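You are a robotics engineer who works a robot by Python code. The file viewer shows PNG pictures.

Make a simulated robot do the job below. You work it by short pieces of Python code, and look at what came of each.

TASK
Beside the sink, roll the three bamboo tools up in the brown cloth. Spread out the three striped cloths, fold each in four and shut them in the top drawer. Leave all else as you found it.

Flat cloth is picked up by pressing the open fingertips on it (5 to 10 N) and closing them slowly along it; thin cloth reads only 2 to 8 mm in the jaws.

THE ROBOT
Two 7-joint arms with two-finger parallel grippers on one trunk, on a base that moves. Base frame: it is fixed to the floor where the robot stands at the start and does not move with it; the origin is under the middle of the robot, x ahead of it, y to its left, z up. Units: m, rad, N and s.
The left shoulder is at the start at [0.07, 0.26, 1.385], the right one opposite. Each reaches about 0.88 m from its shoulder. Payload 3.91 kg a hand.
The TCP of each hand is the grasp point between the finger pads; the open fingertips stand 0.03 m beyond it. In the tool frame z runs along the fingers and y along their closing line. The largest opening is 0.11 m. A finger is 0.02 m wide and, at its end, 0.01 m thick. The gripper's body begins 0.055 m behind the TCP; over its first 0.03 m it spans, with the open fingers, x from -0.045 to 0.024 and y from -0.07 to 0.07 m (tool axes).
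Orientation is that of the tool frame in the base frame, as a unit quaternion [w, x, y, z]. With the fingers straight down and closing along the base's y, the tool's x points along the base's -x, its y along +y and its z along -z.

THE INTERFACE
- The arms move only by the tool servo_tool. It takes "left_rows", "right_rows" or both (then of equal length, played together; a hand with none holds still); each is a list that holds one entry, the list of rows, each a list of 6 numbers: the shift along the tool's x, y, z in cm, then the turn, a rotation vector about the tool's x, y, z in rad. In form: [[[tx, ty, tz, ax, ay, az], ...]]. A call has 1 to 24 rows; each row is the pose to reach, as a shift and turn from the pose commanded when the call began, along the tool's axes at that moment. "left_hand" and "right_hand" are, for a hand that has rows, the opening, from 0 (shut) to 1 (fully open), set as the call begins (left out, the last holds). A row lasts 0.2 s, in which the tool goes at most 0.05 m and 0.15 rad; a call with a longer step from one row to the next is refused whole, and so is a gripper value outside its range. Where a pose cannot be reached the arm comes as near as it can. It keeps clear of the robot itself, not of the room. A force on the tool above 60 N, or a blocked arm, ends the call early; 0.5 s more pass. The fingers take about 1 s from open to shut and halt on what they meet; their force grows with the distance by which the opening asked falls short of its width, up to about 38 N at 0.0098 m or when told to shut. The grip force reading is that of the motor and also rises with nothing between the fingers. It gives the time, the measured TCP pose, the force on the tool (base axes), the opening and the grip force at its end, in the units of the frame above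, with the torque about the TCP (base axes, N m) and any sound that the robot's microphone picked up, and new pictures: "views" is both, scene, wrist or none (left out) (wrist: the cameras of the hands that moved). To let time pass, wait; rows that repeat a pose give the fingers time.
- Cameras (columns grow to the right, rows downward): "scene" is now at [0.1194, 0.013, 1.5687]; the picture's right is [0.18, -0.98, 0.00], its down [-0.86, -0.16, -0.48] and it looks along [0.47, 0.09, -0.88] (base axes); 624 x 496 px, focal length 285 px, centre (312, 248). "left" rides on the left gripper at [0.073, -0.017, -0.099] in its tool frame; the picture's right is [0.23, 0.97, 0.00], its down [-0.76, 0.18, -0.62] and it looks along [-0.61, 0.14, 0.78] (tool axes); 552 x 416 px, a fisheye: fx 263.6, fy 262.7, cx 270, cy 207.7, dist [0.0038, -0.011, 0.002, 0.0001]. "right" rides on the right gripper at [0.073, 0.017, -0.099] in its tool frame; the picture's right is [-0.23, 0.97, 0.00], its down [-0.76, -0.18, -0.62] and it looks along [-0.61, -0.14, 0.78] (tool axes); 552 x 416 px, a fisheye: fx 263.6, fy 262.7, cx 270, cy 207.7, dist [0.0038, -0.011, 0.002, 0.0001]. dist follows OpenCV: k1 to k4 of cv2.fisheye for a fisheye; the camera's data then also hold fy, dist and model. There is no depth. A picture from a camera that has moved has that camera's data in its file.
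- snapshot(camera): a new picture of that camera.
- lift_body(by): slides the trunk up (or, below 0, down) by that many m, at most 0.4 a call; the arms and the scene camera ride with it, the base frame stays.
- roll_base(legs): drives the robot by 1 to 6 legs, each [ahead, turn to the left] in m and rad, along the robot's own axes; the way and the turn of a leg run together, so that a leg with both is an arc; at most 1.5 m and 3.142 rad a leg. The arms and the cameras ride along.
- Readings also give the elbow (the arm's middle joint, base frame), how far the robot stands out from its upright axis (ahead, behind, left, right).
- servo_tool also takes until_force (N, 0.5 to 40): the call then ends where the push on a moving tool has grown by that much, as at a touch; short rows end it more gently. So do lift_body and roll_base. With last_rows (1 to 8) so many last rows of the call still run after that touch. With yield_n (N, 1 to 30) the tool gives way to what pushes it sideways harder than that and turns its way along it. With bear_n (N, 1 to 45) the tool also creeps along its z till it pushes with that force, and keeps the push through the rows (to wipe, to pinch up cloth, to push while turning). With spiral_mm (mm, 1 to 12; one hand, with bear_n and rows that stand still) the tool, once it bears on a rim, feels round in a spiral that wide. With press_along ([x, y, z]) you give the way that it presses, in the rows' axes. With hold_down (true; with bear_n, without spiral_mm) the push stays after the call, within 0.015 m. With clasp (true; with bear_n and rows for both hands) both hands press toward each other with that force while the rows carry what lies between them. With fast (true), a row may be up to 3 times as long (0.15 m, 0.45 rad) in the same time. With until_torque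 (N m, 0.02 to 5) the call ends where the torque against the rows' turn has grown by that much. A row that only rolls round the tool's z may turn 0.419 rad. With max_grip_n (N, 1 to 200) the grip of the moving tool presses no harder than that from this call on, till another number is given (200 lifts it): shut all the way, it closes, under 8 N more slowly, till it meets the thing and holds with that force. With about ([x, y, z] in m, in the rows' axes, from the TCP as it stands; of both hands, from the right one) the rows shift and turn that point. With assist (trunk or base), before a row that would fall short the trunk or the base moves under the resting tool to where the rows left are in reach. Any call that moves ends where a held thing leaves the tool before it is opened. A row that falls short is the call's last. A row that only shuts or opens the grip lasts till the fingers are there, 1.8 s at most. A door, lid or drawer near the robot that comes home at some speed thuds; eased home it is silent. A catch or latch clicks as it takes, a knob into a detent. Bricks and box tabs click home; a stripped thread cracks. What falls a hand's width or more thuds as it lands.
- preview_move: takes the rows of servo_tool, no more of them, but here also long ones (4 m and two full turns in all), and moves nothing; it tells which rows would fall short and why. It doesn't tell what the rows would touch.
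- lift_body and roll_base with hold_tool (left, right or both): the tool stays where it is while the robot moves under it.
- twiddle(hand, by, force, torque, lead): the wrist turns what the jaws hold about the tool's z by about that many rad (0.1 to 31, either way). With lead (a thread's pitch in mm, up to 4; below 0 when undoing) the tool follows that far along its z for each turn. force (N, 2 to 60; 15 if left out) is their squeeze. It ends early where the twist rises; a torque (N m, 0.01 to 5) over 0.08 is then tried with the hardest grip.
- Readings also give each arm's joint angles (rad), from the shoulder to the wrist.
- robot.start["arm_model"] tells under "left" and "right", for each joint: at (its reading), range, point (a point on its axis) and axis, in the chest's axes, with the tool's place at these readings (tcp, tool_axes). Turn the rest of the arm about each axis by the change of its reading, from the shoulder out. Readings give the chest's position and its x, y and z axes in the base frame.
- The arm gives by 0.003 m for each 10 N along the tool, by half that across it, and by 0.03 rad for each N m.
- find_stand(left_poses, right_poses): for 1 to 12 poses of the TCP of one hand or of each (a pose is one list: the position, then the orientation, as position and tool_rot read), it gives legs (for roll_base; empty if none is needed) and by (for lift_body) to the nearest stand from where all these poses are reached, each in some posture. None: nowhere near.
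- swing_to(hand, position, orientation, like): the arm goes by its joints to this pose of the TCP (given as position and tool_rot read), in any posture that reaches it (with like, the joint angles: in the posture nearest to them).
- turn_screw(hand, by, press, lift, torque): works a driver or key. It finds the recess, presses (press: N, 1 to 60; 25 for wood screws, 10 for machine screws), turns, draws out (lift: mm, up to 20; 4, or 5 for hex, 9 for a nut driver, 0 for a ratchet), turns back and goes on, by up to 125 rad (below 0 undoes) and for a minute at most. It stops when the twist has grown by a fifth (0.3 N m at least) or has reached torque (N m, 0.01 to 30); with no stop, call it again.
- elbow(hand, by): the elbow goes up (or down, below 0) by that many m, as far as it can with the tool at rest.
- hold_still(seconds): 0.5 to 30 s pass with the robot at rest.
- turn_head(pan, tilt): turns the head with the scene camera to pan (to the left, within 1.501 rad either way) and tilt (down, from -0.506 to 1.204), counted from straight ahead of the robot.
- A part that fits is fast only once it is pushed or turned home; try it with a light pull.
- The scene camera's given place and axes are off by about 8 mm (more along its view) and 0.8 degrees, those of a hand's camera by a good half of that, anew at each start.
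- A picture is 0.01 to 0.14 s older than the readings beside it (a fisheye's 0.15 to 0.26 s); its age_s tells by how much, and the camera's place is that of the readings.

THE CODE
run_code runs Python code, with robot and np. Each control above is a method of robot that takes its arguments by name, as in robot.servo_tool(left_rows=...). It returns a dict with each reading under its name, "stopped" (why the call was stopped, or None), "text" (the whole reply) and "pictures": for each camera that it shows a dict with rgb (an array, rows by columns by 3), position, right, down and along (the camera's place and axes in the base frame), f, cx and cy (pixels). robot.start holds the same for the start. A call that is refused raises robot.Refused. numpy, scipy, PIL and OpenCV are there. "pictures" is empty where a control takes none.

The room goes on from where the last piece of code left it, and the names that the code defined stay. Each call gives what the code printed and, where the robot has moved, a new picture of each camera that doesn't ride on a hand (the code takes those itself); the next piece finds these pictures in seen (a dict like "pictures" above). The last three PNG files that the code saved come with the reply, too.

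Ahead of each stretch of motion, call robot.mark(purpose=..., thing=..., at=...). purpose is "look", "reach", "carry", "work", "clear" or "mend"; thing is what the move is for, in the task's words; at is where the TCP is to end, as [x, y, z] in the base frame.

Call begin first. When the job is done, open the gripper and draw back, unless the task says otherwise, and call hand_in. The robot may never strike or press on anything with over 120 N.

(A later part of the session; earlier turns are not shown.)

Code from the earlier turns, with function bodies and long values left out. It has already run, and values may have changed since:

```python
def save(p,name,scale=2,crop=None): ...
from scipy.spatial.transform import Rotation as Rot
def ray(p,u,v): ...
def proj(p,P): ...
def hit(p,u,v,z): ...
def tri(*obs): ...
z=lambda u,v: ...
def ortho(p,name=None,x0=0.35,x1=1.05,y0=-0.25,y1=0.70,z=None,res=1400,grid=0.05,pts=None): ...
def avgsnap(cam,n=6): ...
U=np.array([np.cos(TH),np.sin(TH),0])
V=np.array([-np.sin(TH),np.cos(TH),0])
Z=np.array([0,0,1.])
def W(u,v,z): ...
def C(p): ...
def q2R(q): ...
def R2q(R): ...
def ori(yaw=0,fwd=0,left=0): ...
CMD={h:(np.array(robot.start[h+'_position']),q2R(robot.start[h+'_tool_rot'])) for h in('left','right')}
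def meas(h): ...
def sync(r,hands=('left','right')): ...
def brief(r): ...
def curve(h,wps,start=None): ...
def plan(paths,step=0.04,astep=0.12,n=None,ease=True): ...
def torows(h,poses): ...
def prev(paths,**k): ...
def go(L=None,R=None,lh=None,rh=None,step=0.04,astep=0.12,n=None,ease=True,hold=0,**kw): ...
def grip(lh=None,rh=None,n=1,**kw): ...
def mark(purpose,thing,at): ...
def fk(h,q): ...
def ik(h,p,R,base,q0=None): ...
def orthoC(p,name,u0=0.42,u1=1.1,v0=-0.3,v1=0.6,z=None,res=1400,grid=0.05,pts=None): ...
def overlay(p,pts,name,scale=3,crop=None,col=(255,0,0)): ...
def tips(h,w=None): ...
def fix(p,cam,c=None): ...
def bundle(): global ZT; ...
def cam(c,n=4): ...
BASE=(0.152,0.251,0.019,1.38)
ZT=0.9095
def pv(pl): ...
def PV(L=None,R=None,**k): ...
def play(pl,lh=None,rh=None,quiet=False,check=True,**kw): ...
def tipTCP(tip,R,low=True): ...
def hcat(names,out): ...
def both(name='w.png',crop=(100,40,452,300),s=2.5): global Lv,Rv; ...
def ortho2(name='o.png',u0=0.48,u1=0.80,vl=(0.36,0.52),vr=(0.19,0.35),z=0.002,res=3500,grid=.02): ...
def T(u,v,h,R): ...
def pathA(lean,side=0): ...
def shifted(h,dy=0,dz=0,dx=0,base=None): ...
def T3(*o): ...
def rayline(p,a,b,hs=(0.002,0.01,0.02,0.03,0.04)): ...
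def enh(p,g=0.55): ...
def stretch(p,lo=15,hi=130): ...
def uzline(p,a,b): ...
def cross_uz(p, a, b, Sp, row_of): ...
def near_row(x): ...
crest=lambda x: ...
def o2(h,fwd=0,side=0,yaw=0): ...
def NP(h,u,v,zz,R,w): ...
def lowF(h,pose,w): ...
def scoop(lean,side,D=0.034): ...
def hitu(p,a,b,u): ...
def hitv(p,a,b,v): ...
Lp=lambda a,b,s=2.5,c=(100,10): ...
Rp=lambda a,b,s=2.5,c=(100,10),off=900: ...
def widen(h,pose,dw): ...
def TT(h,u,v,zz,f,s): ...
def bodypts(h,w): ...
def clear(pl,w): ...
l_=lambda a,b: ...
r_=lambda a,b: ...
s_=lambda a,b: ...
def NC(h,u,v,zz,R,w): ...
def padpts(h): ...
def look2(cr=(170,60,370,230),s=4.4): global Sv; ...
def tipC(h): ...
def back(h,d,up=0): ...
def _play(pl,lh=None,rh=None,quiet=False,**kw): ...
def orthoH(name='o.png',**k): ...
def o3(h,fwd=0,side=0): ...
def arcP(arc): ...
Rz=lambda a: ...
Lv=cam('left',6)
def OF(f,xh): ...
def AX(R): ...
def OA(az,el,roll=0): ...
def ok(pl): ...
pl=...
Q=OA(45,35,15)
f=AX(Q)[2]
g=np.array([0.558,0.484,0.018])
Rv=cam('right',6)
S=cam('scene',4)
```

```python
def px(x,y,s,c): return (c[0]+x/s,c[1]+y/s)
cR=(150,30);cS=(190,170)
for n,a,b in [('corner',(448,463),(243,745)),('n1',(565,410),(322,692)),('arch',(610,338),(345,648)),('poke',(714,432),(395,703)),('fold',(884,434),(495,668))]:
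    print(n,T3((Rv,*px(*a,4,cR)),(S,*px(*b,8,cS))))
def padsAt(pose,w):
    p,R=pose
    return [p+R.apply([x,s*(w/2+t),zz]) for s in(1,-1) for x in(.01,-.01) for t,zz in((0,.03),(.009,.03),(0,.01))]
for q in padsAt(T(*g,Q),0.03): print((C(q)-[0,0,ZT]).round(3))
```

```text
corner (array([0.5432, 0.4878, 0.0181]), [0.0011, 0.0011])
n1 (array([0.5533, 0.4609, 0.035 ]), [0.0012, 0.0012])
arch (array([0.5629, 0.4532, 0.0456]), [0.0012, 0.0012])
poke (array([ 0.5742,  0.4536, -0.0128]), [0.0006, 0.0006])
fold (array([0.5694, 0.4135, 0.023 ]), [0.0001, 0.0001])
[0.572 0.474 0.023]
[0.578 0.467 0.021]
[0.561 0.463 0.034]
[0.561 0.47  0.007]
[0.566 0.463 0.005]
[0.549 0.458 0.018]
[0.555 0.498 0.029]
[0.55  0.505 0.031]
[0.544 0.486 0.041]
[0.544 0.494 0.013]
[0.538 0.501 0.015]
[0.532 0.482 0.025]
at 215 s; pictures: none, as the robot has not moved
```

```python
g=np.array([0.557,0.492,0.0165])
path=[T(*(g-0.025*f+[0,-0.002,-0.005]),Q),T(*g,Q)]
pl=plan({'right':path},step=0.018);print(clear(pl,0.03))
r=play(pl)
Rv=cam('right',3);save(stretch(Rv,5,130),'a.png',3,(150,30,410,240))
r=grip(rh=0.0,n=3,check=False,max_grip_n=25)
Rv=cam('right',3);save(stretch(Rv,5,130),'b.png',3,(150,30,410,240));hcat(['a.png','b.png'],'w.png')
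```

```text
{'right': (0.0041, 0.0148)}
t=215.9 stop=None
  l uvz=[0.691  0.4696 1.0386] F=[ 0.1 -0.1 -0.1] w=0.0714 g=0.0 q=[ 1.71  0.38 -2.13  1.62 -1.06  0.11 -0.36]
  r uvz=[0.5406 0.4748 0.9425] F=[0.4 0.  0.1] w=0.0300 g=0.1 q=[ 0.39 -0.1  -1.46  1.53  0.46 -0.91 -2.52]
  right joints allow a turn about the tool's z of: [0.0, -2.443]
t=217.7 stop=None
  l uvz=[0.6909 0.4694 1.0387] F=[ 0.3 -0.1  0. ] w=0.0714 g=0.1 q=[ 1.71  0.38 -2.13  1.62 -1.06  0.11 -0.36]
  r uvz=[0.5402 0.4743 0.9428] F=[0.3 0.1 0. ] w=0.0015 g=24.7 q=[ 0.39 -0.1  -1.46  1.54  0.46 -0.91 -2.52]
  right joints allow a turn about the tool's z of: [0.0, -2.443]
at 218 s; pictures: scene, w.png
```

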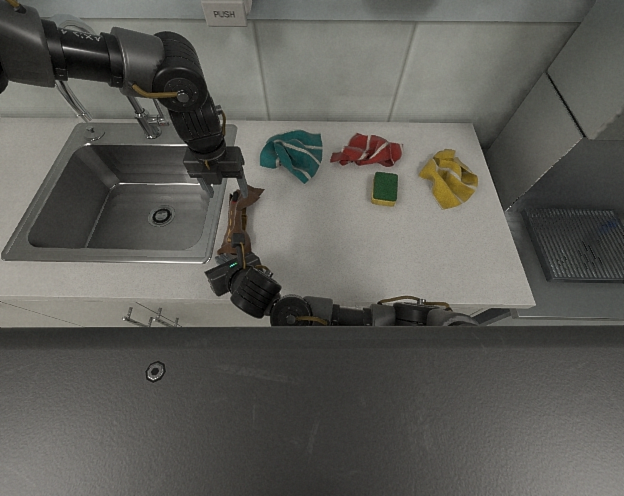

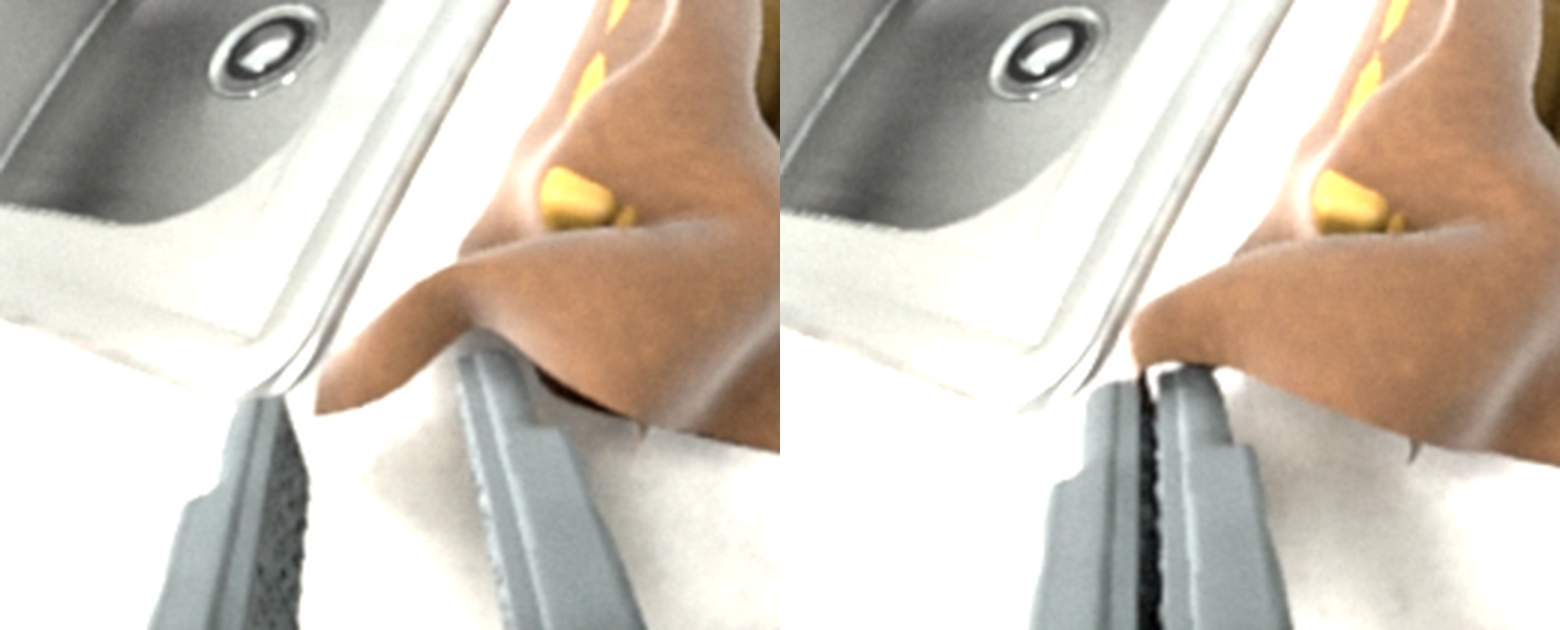

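```python
def look3(cl=(130,0,450,280),cs=(190,150,340,300),ss=6):
    global Rv,Lv,S
    Rv=cam('right',2);Lv=cam('left',2);S=cam('scene',2)
    save(stretch(Lv,5,160),'a.png',2.6,cl);save(stretch(Rv,5,160),'b.png',2.6,cl);hcat(['a.png','b.png'],'w.png')
    save(stretch(S,5,160),'s.png',ss,cs)
r=go(R=[T(0.558,0.475,0.045,Q),T(0.565,0.41,0.085,OA(48,40,18))],step=0.015)
look3()
```

```text
t=220.0 stop=None
  l uvz=[0.6908 0.4695 1.0387] F=[0.2 0.1 0.3] w=0.0714 g=0.0 q=[ 1.71  0.38 -2.13  1.62 -1.06  0.11 -0.36]
  r uvz=[0.5499 0.3926 1.0142] F=[ 0.5  0.2 -0.2] w=0.0015 g=24.4 q=[ 0.3   0.03 -1.12  1.94  0.05 -1.23 -2.47]
  right joints allow a turn about the tool's z of: [0.698, -2.967]
at 220 s; pictures: scene, w.png, s.png
```

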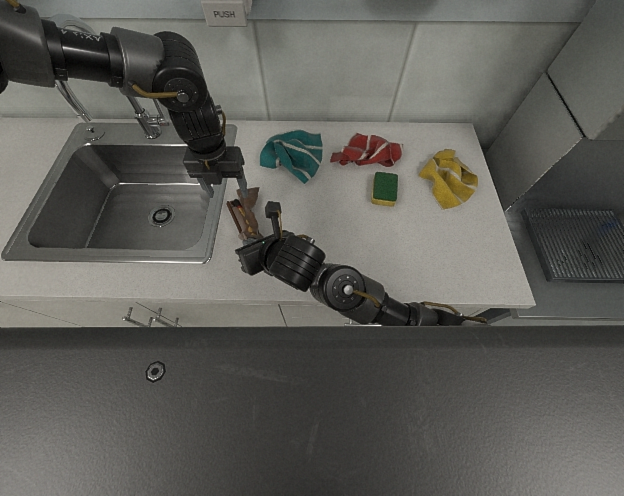

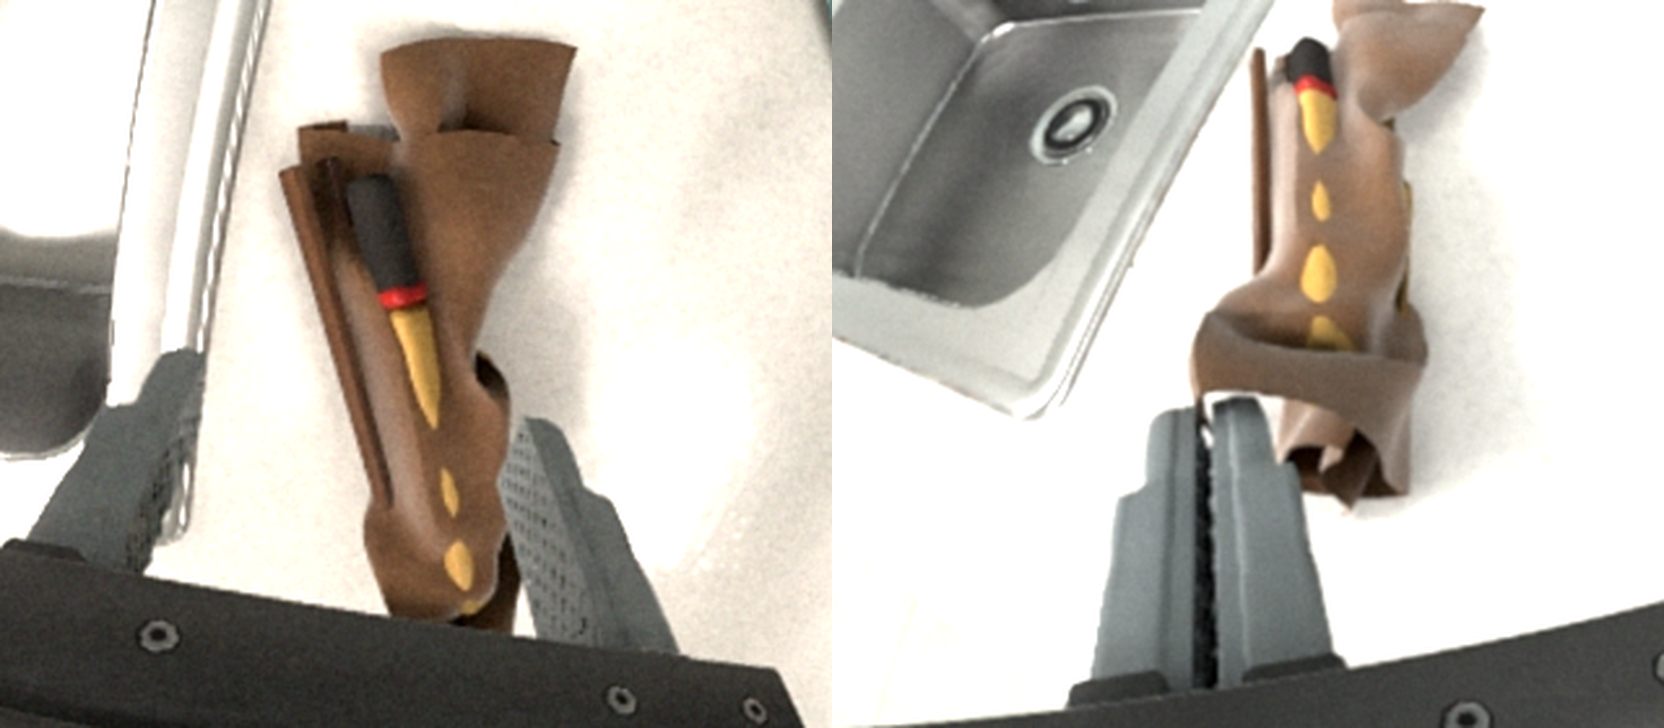

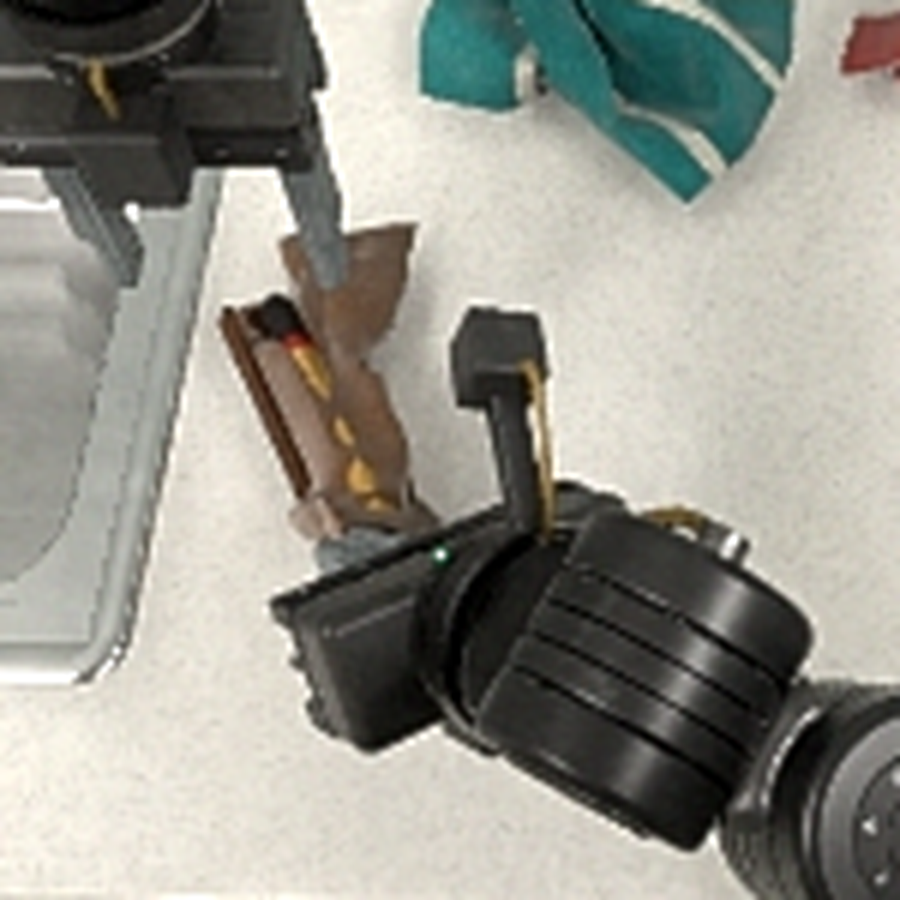

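```python
cL=(130,0);cS=(190,150)
Rv=cam('right',4);Lv=cam('left',4);S=cam('scene',4)
print('ferrule',T3((Lv,*px(403,298,2.6,cL)),(Rv,*px(1315-832,85,2.6,cL)),(S,*px(297,342,6,cS))))
print('tip',T3((Lv,*px(372,178,2.6,cL)),(Rv,*px(1310-832,42,2.6,cL)),(S,*px(268,300,6,cS))))
print('blob',T3((Lv,*px(457,565,2.6,cL)),(Rv,*px(1319-832,272,2.6,cL)),(S,*px(360,472,6,cS))))
print('tongs L tip',T3((Lv,*px(288,172,2.6,cL)),(Rv,*px(1259-832,50,2.6,cL)),(S,*px(226,312,6,cS))))
save(stretch(Lv,5,130),'a.png',5,(210,30,370,250));save(stretch(Rv,5,130),'b.png',5,(250,0,410,220));hcat(['a.png','b.png'],'w.png')
```

```text
ferrule (array([0.7005, 0.4587, 0.0335]), [0.0003, 0.0013, 0.0012])
tip (array([0.7326, 0.4773, 0.0219]), [0.0012, 0.0019, 0.0031])
blob (array([0.6197, 0.4177, 0.0563]), [0.0008, 0.001, 0.0008])
tongs L tip (array([0.7292, 0.5002, 0.0168]), [0.0013, 0.0019, 0.0012])
at 220 s; pictures: w.png
```

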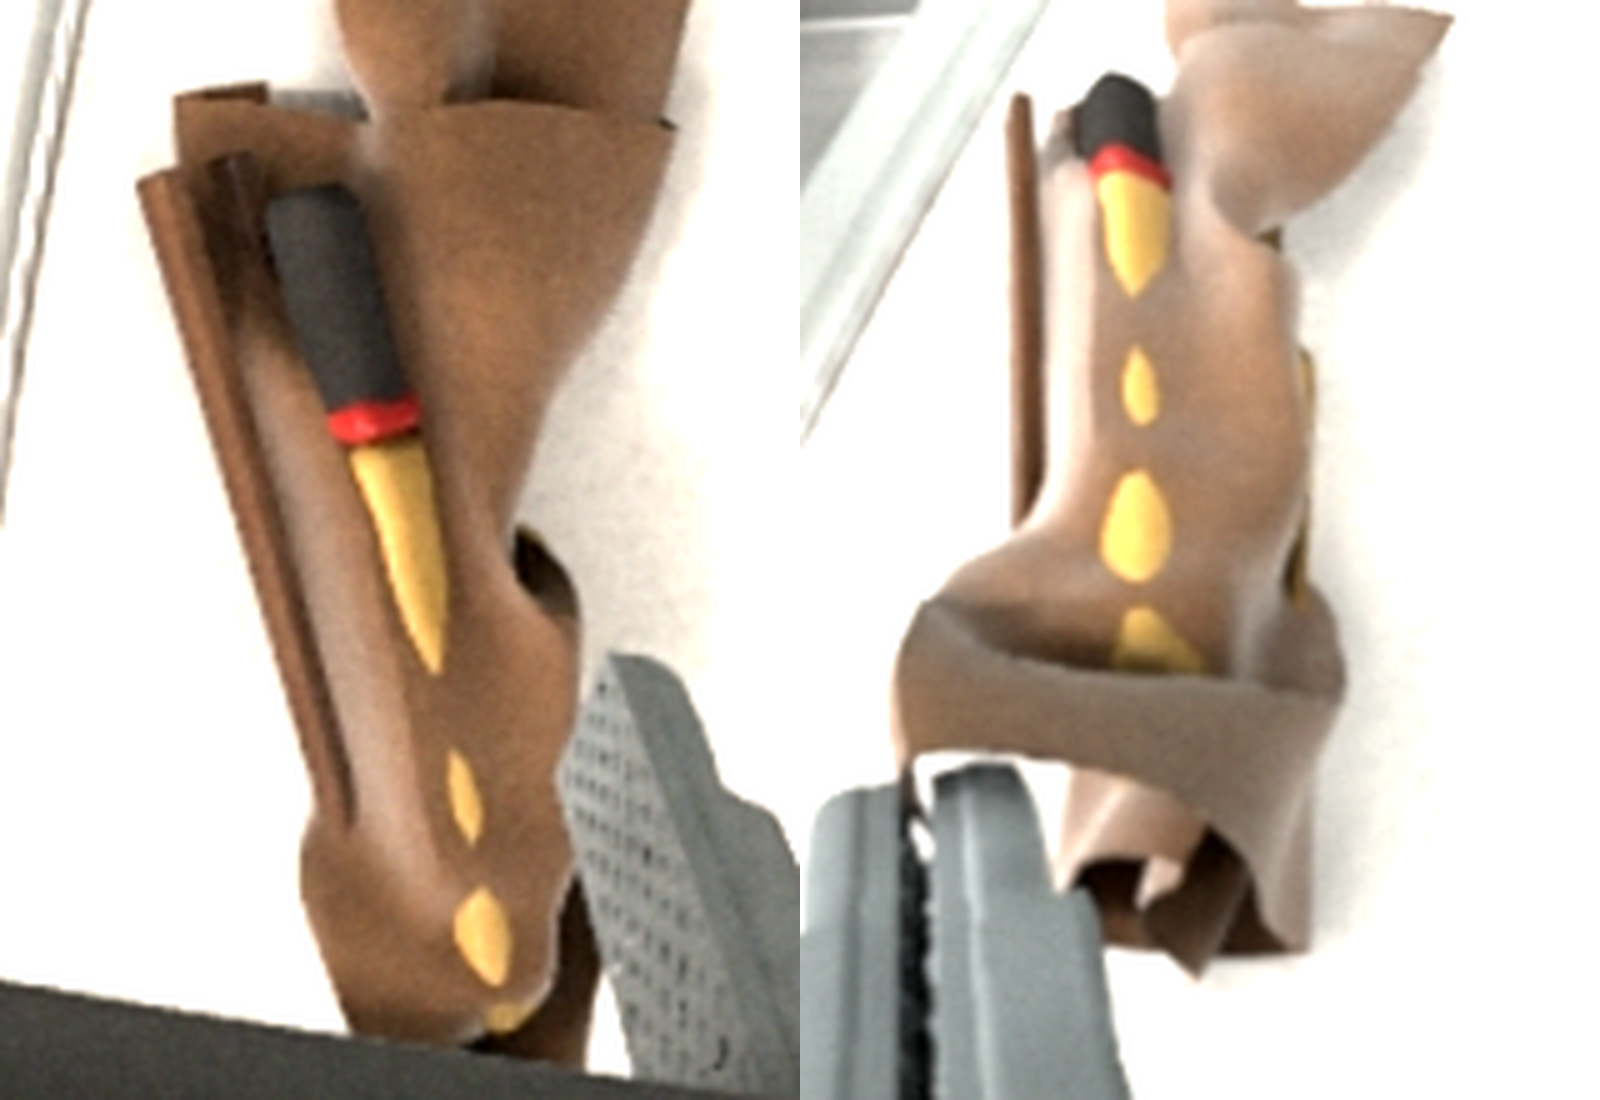

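```python
Q=OA(27,90,0)
g=np.array([0.708,0.4628,0.0205])
mark('mend','bamboo brush',T(*g,Q)[0])
r=go(L=[T(0.708,0.463,0.055,Q),T(*g,Q)],lh=0.027,step=0.025,astep=0.12)
Lv=cam('left',2);save(stretch(Lv,5,130),'a.png',3,(150,30,410,260))
r=grip(lh=0.0,n=2,check=False,max_grip_n=25)
Lv=cam('left',2);save(stretch(Lv,5,130),'b.png',3,(150,30,410,260));hcat(['a.png','b.png'],'w.png')
Rv=cam('right',2);save(stretch(Rv,5,130),'b.png',4,(250,0,410,220))
```

```text
t=221.8 stop=None
  l uvz=[0.7076 0.464  0.9598] F=[0.  0.3 1.1] w=0.0471 g=0.4 q=[ 1.52  0.32 -2.12  1.38 -1.02  0.06 -0.02]
  r uvz=[0.55   0.3929 1.0142] F=[ 0.5  0.  -0.4] w=0.0015 g=24.3 q=[ 0.3   0.04 -1.12  1.94  0.06 -1.23 -2.48]
  left joints allow a turn about the tool's z of: [3.142, -3.142]
t=223.9 stop=None
  l uvz=[0.7079 0.4638 0.9602] F=[0.2 0.7 3.1] w=0.0133 g=22.4 q=[ 1.52  0.32 -2.12  1.38 -1.02  0.06 -0.02]
  r uvz=[0.55   0.3928 1.0142] F=[ 0.6  0.1 -0.8] w=0.0015 g=24.3 q=[ 0.3   0.04 -1.12  1.94  0.05 -1.23 -2.48]
  left joints allow a turn about the tool's z of: [3.142, -3.142]
at 225 s; pictures: scene, w.png, b.png
```

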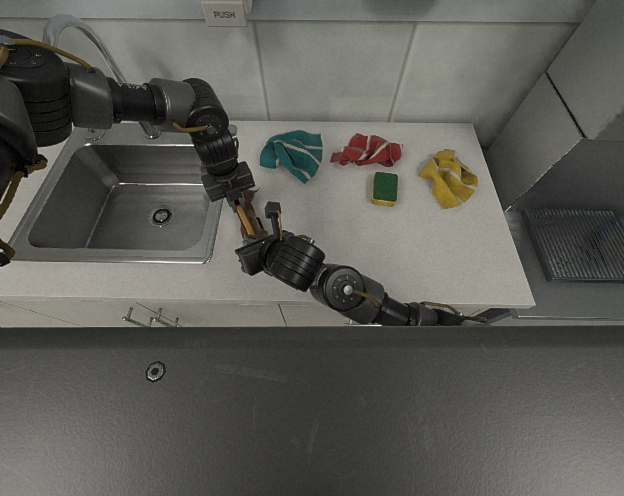

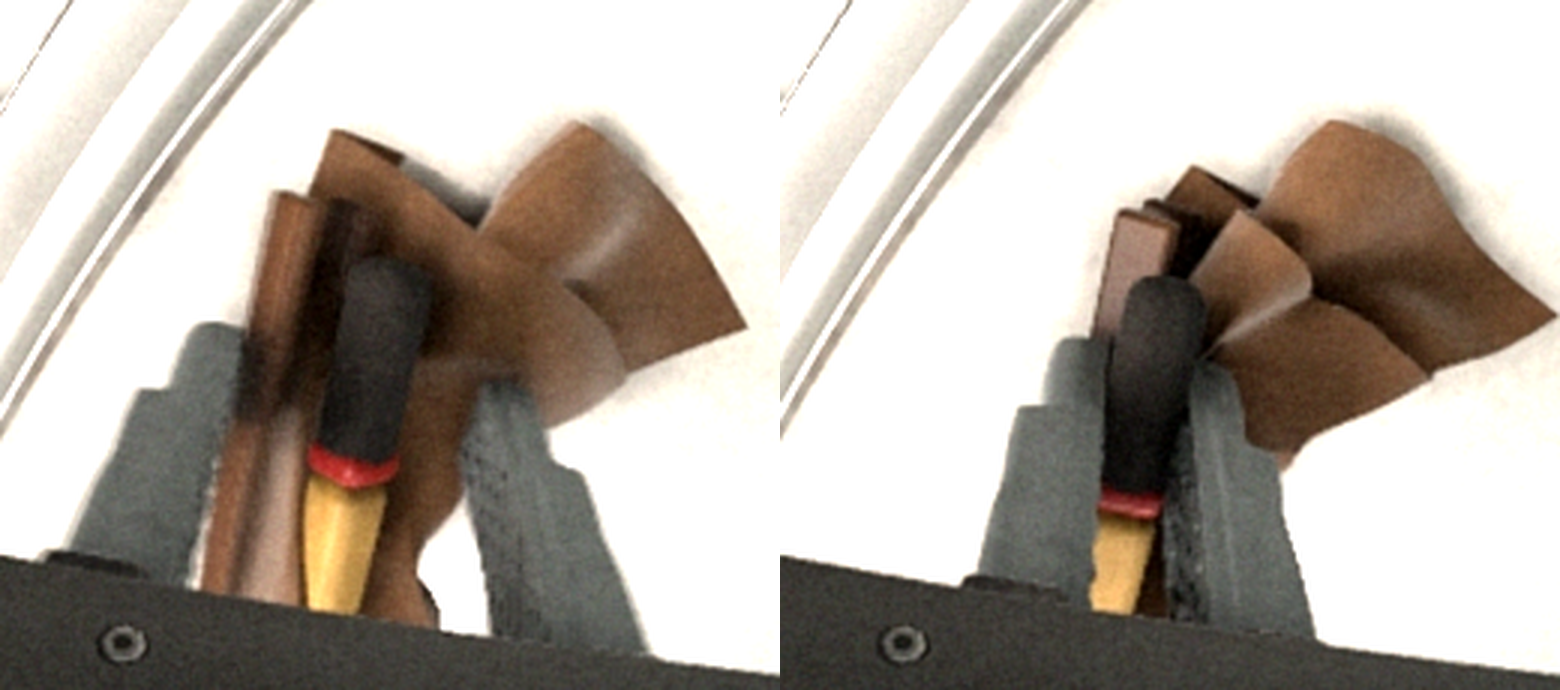

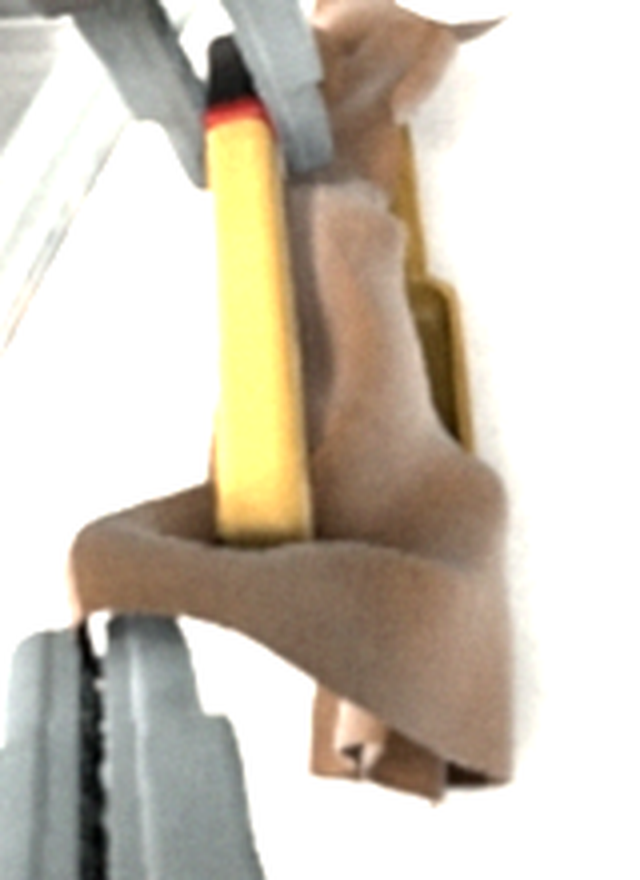

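```python
mark('mend','bamboo brush',W(0.825,0.475,ZT+0.033))
r=go(L=[T(0.730,0.475,0.040,OA(27,90)),T(0.775,0.485,0.06,OA(45,90)),T(0.82,0.478,0.06,OA(90,90))],step=0.025)
look3(cl=(100,0,480,300),cs=(190,120,340,300),ss=5)
```

```text
t=228.2 stop=None
  l uvz=[0.8198 0.4778 0.9983] F=[0.  0.1 0. ] w=0.0133 g=21.9 q=[ 1.45  0.04 -2.04  0.47 -1.24  0.36  0.5 ]
  r uvz=[0.5493 0.3928 1.014 ] F=[ 0.6  0.2 -0.3] w=0.0015 g=24.3 q=[ 0.3   0.04 -1.12  1.94  0.06 -1.23 -2.48]
  left joints allow a turn about the tool's z of: [4.014, -2.618]
at 228 s; pictures: scene, w.png, s.png
```

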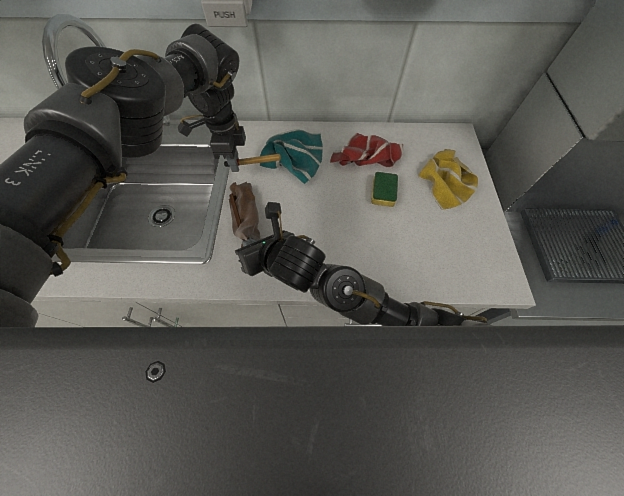

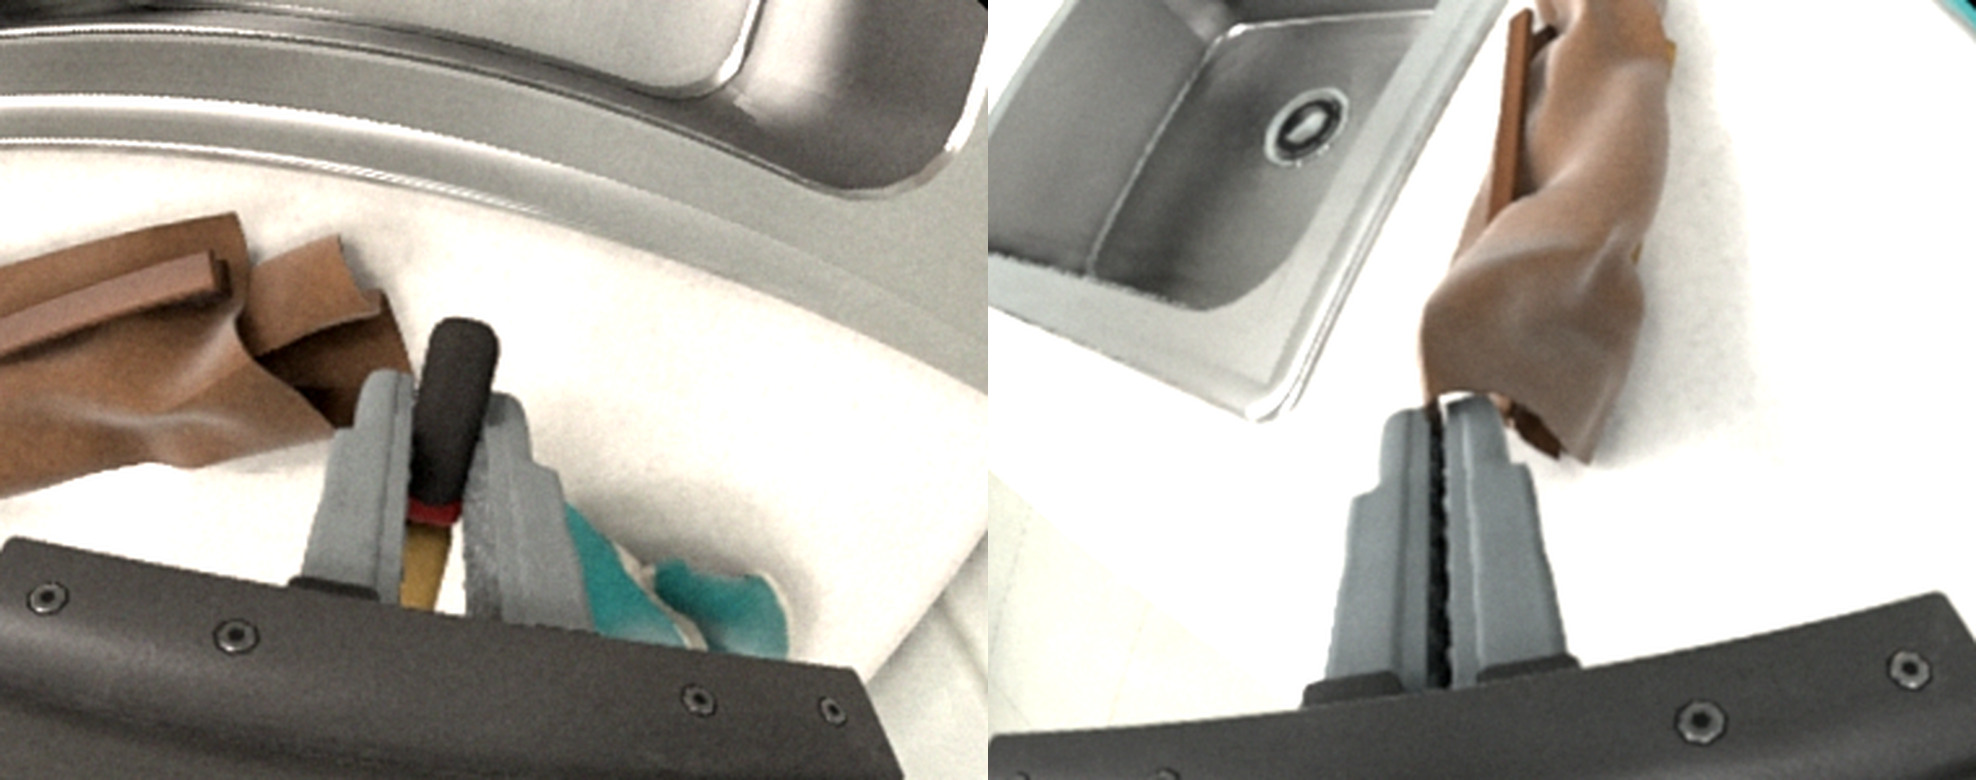

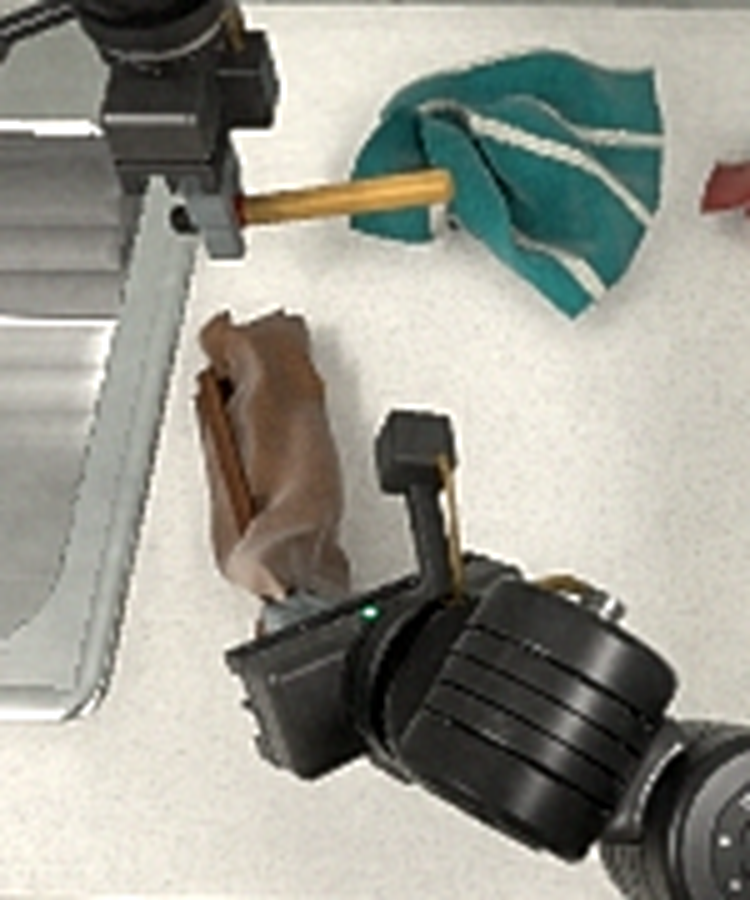

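```python
r=go(L=[T(0.822,0.478,0.025,OA(90,78)),T(0.822,0.478,0.0035,OA(90,77))],
     R=[T(0.575,0.345,0.085,OA(55,43,20)),T(0.585,0.28,0.085,OA(60,46,25))],step=0.02)
r=grip(lh=0.03,n=1,check=False)
look3(cl=(100,0,480,300),cs=(190,120,360,300),ss=5)
```

```text
Traceback (most recent call last):
  File "code110", line 1, in <module>
    r=go(L=[T(0.822,0.478,0.025,OA(90,78)),T(0.822,0.478,0.0035,OA(90,77))],
  File "code5", line 92, in go
    return play(pl,lh,rh,**kw)
  File "code19", line 6, in play
    if 'every row is in reach' not in t: raise RuntimeError(t)
                                         ^^^^^^^^^^^^^^^^^^^^^
RuntimeError: left hand would fall short: row 4, 5, 6, 7, 8 (row 4: joint 3 at its end (1 is at the shoulder); short by 0.006 m and 0.052 rad; another posture of the arm reaches the last pose; with assist the robot looks for a place from which the rows are in reach)
at 228 s; pictures: scene
```

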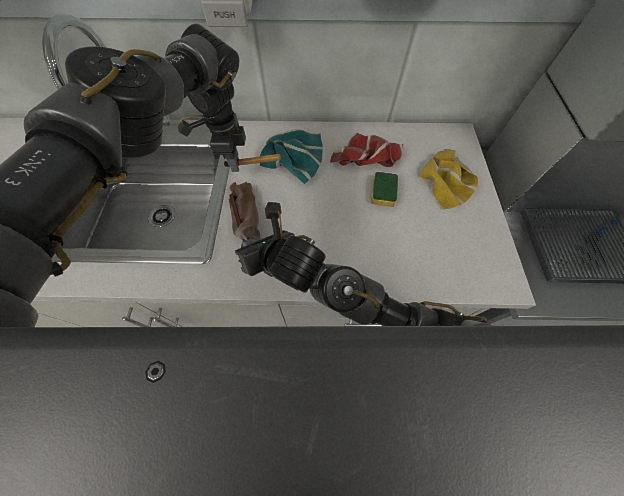

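```python
Lp_=[T(0.818,0.478,0.028,ori(-90,10,10)),T(0.818,0.478,0.005,ori(-90,12,13))]
Rp_=[T(0.575,0.345,0.085,OA(55,43,20)),T(0.585,0.28,0.085,OA(60,46,25))]
pl=plan({'left':Lp_,'right':Rp_},step=0.02);print(ok(pl),clear(pl,0.014))
r=play(pl)
r=grip(lh=0.026,n=1,check=False)
look3(cl=(100,0,480,300),cs=(190,120,360,300),ss=5)
```

```text
OK {'left': (0.0004, 0.0615), 'right': (0.0746, 0.0909)}
t=231.1 stop=None
  l uvz=[0.8116 0.4708 0.9456] F=[-0.4 -1.5  5.4] w=0.0133 g=22.0 q=[ 1.37  0.1  -1.96  0.8  -1.14 -0.18  0.76]
  r uvz=[0.5736 0.2611 1.0167] F=[ 0.4  0.3 -0.2] w=0.0015 g=24.4 q=[ 0.6   0.38 -0.95  2.09 -1.13 -0.86 -1.29]
  left joints allow a turn about the tool's z of: [4.014, -5.585]
  right joints allow a turn about the tool's z of: [4.363, -1.745]
t=232.2 stop=None
  l uvz=[0.8128 0.4707 0.9471] F=[2.7 0.  3.5] w=0.0258 g=0.1 q=[ 1.37  0.1  -1.96  0.8  -1.14 -0.18  0.76]
  r uvz=[0.5746 0.2608 1.0166] F=[ 0.3  0.3 -0.2] w=0.0015 g=24.4 q=[ 0.61  0.38 -0.95  2.09 -1.13 -0.86 -1.29]
  left joints allow a turn about the tool's z of: [4.014, -5.585]
at 232 s; pictures: scene, w.png, s.png
```

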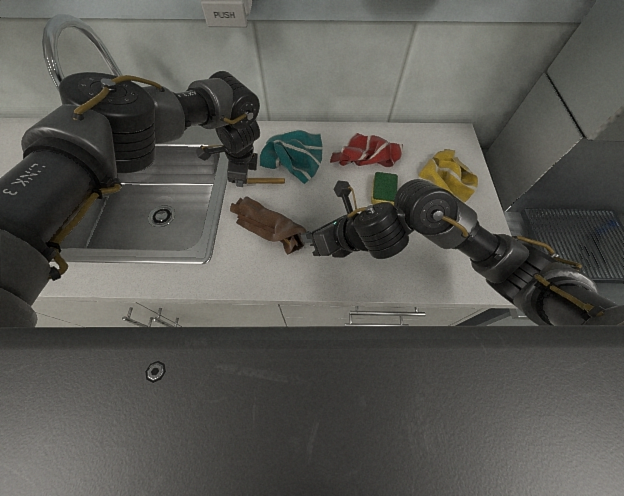

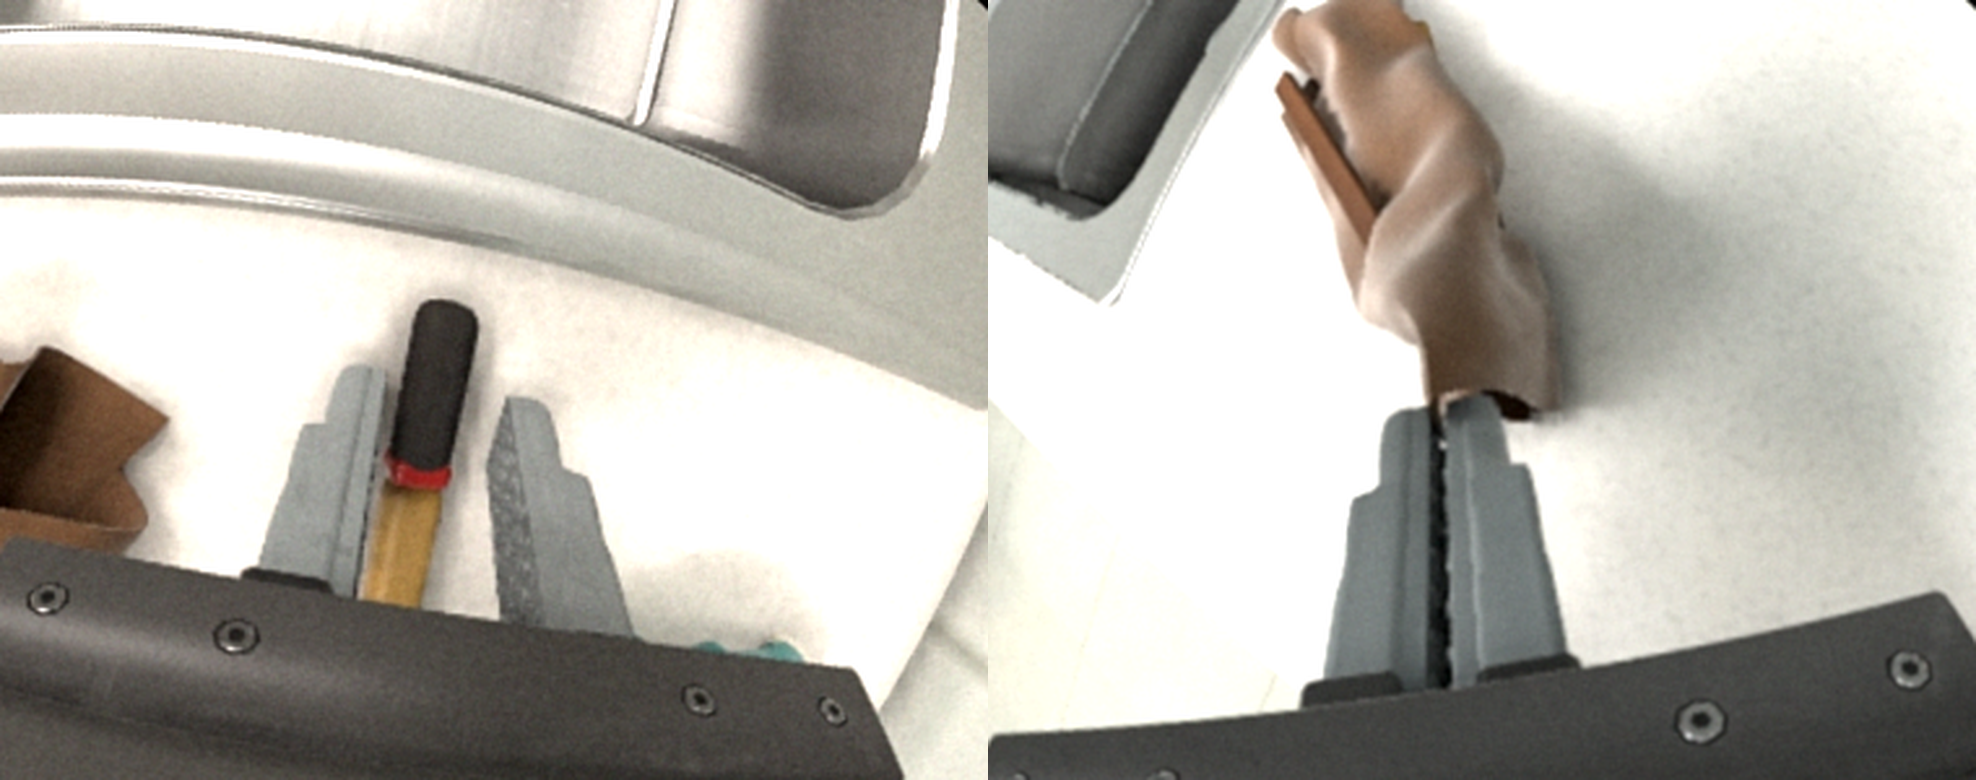

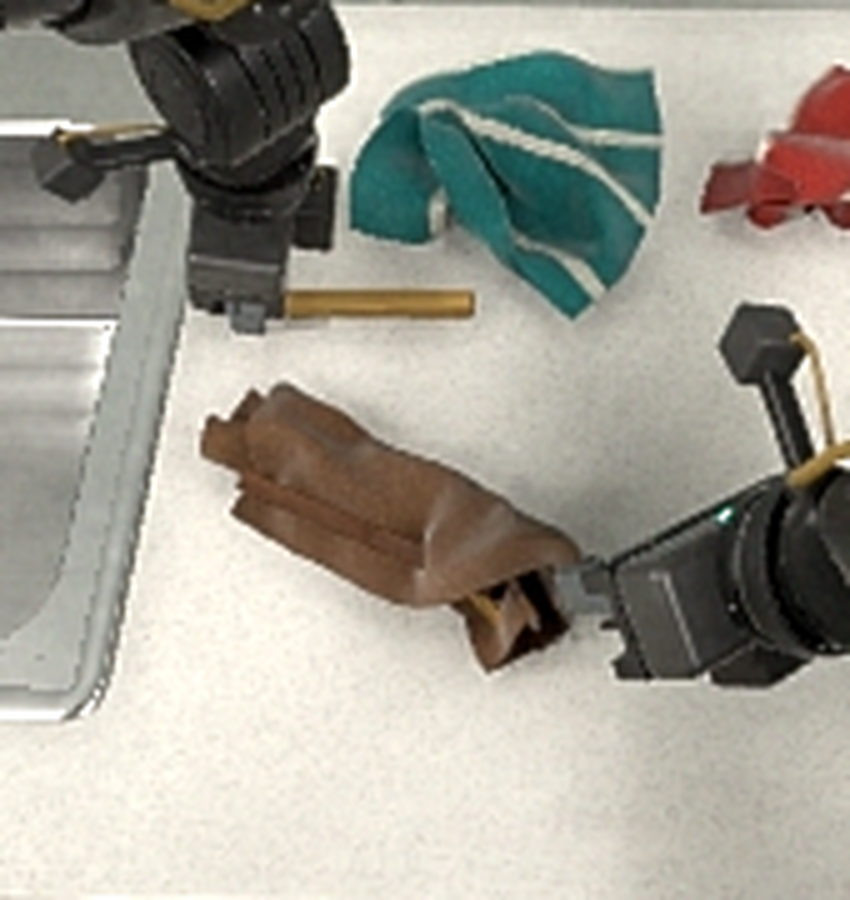

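```python
Rv=cam('right',6);S=cam('scene',6)
cL=(100,0);cS=(190,120)
a=T3((Rv,*px(1285-988,80,2.6,cL)),(S,*px(244,478,5,cS)));b=T3((Rv,*px(1372-988,228,2.6,cL)),(S,*px(418,553,5,cS)))
print(a,b,np.degrees(np.arctan2(*(a[0]-b[0])[[1,0]])))
save(stretch(Rv,5,110),'b.png',6,(190,0,340,170));save(stretch(S,5,100),'a.png',12,(225,190,310,260));hcat(['a.png','b.png'],'w.png')
```

```text
(array([0.6837, 0.463 , 0.0166]), [0.001, 0.001]) (array([0.6285, 0.363 , 0.0351]), [0.0009, 0.0009]) 61.10130239915843
at 232 s; pictures: w.png
```

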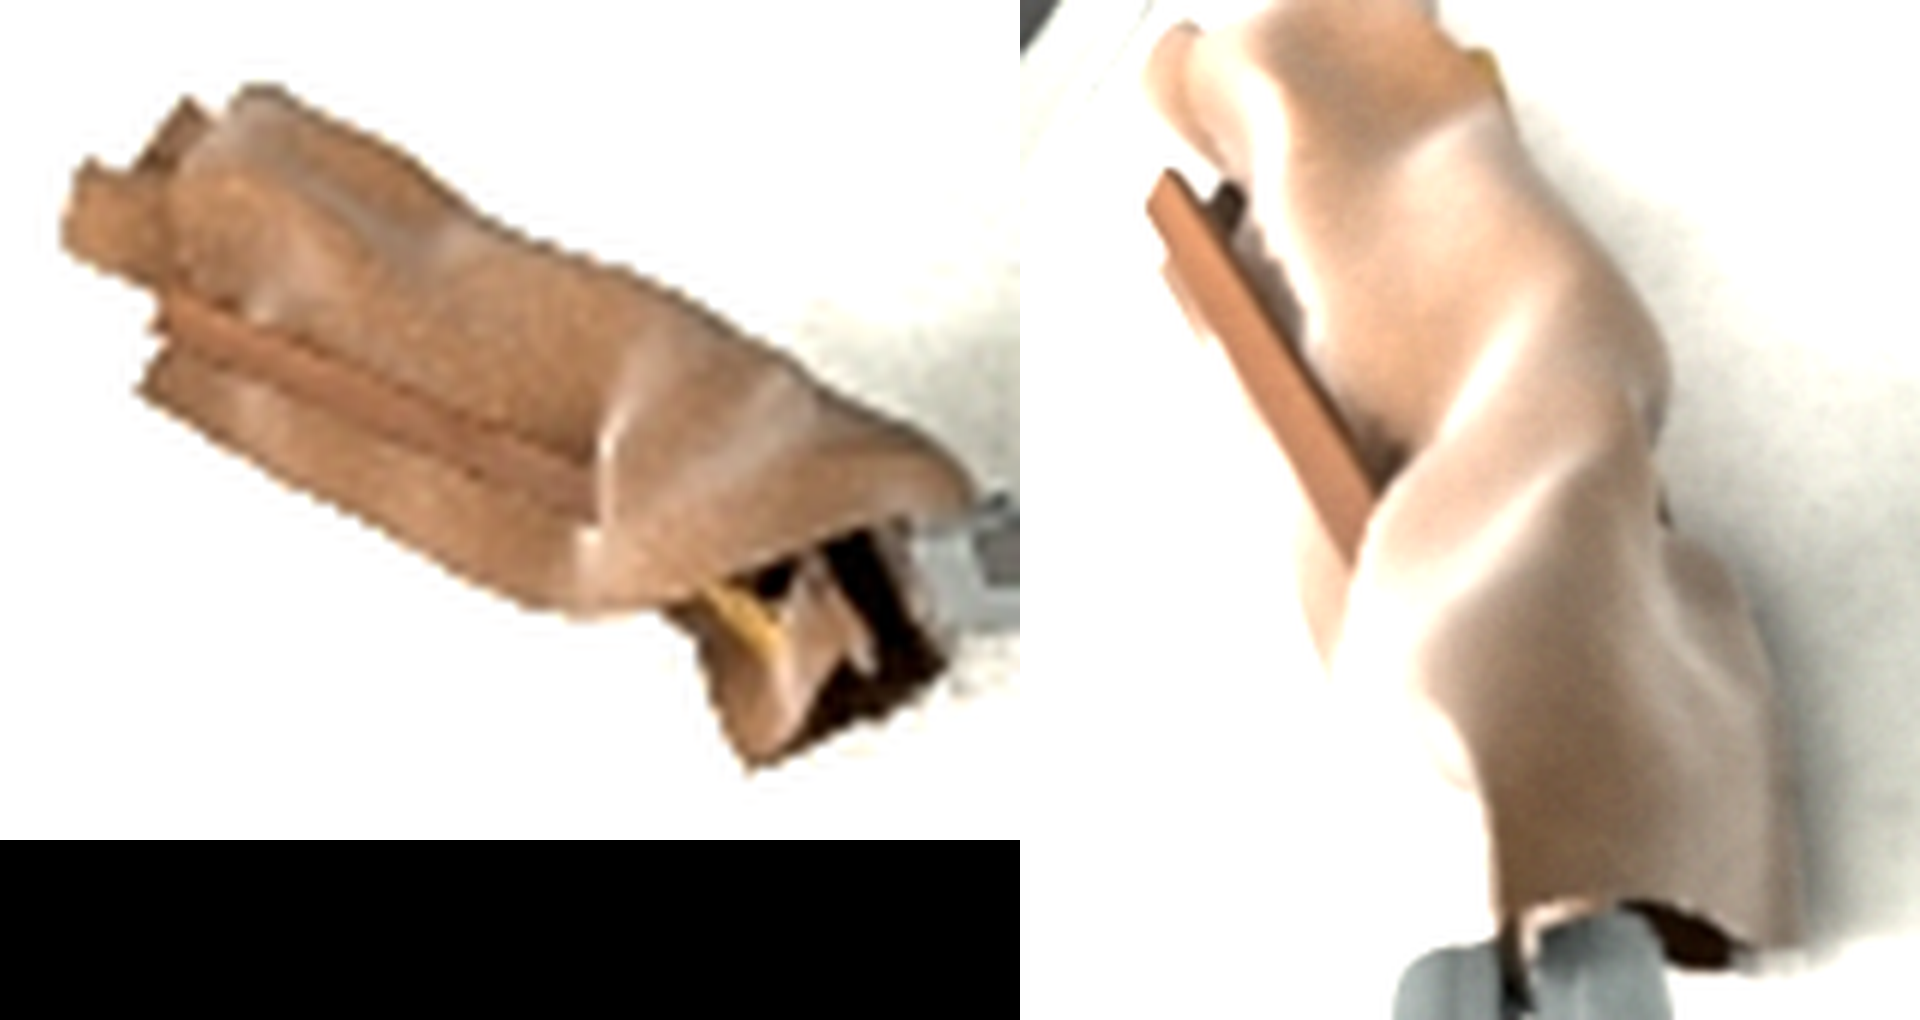

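```python
Q=OA(61,90)
mark('mend','bamboo tongs',T(0.675,0.443,0.012,Q)[0])
r=go(L=[T(0.812,0.478,0.04,ori(-90,10,10)),T(0.76,0.465,0.075,OA(75,90)),T(0.676,0.443,0.06,Q)],step=0.035,lh=0.03)
Lv=cam('left',6);save(stretch(Lv,5,120),'a.png',4,(150,30,410,260))
orthoC({**Lv,'rgb':stretch(Lv,5,120)},'o.png',0.60,0.76,0.36,0.52,z=ZT+0.016,res=5500,grid=0.02)
```

```text
t=234.3 stop=None
  l uvz=[0.6761 0.4428 0.9997] F=[ 0.1 -0.1 -0.1] w=0.0300 g=0.1 q=[ 1.5   0.38 -1.89  1.58 -1.23 -0.06  0.67]
  r uvz=[0.5747 0.2612 1.0166] F=[ 0.6  0.1 -0.2] w=0.0015 g=24.3 q=[ 0.61  0.38 -0.95  2.09 -1.13 -0.86 -1.28]
  left joints allow a turn about the tool's z of: [3.84, -2.269]
Traceback (most recent call last):
  File "code113", line 5, in <module>
    orthoC({**Lv,'rgb':stretch(Lv,5,120)},'o.png',0.60,0.76,0.36,0.52,z=ZT+0.016,res=5500,grid=0.02)
    ~~~~~~^^^^^^^^^^^^^^^^^^^^^^^^^^^^^^^^^^^^^^^^^^^^^^^^^^^^^^^^^^^^^^^^^^^^^^^^^^^^^^^^^^^^^^^^^^
  File "code5", line 122, in orthoC
    im=cv2.remap(np.ascontiguousarray(p['rgb']),(uv[...,0]-.5).astype('f4'),(uv[...,1]-.5).astype('f4'),cv2.INTER_CUBIC)
cv2.error: OpenCV(4.12.0) :-1: error: (-5:Bad argument) in function 'remap'
> Overload resolution failed:
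>  - src data type = object is not supported
>  - Expected Ptr<cv::UMat> for argument 'src'
at 234 s; pictures: scene, a.png
```

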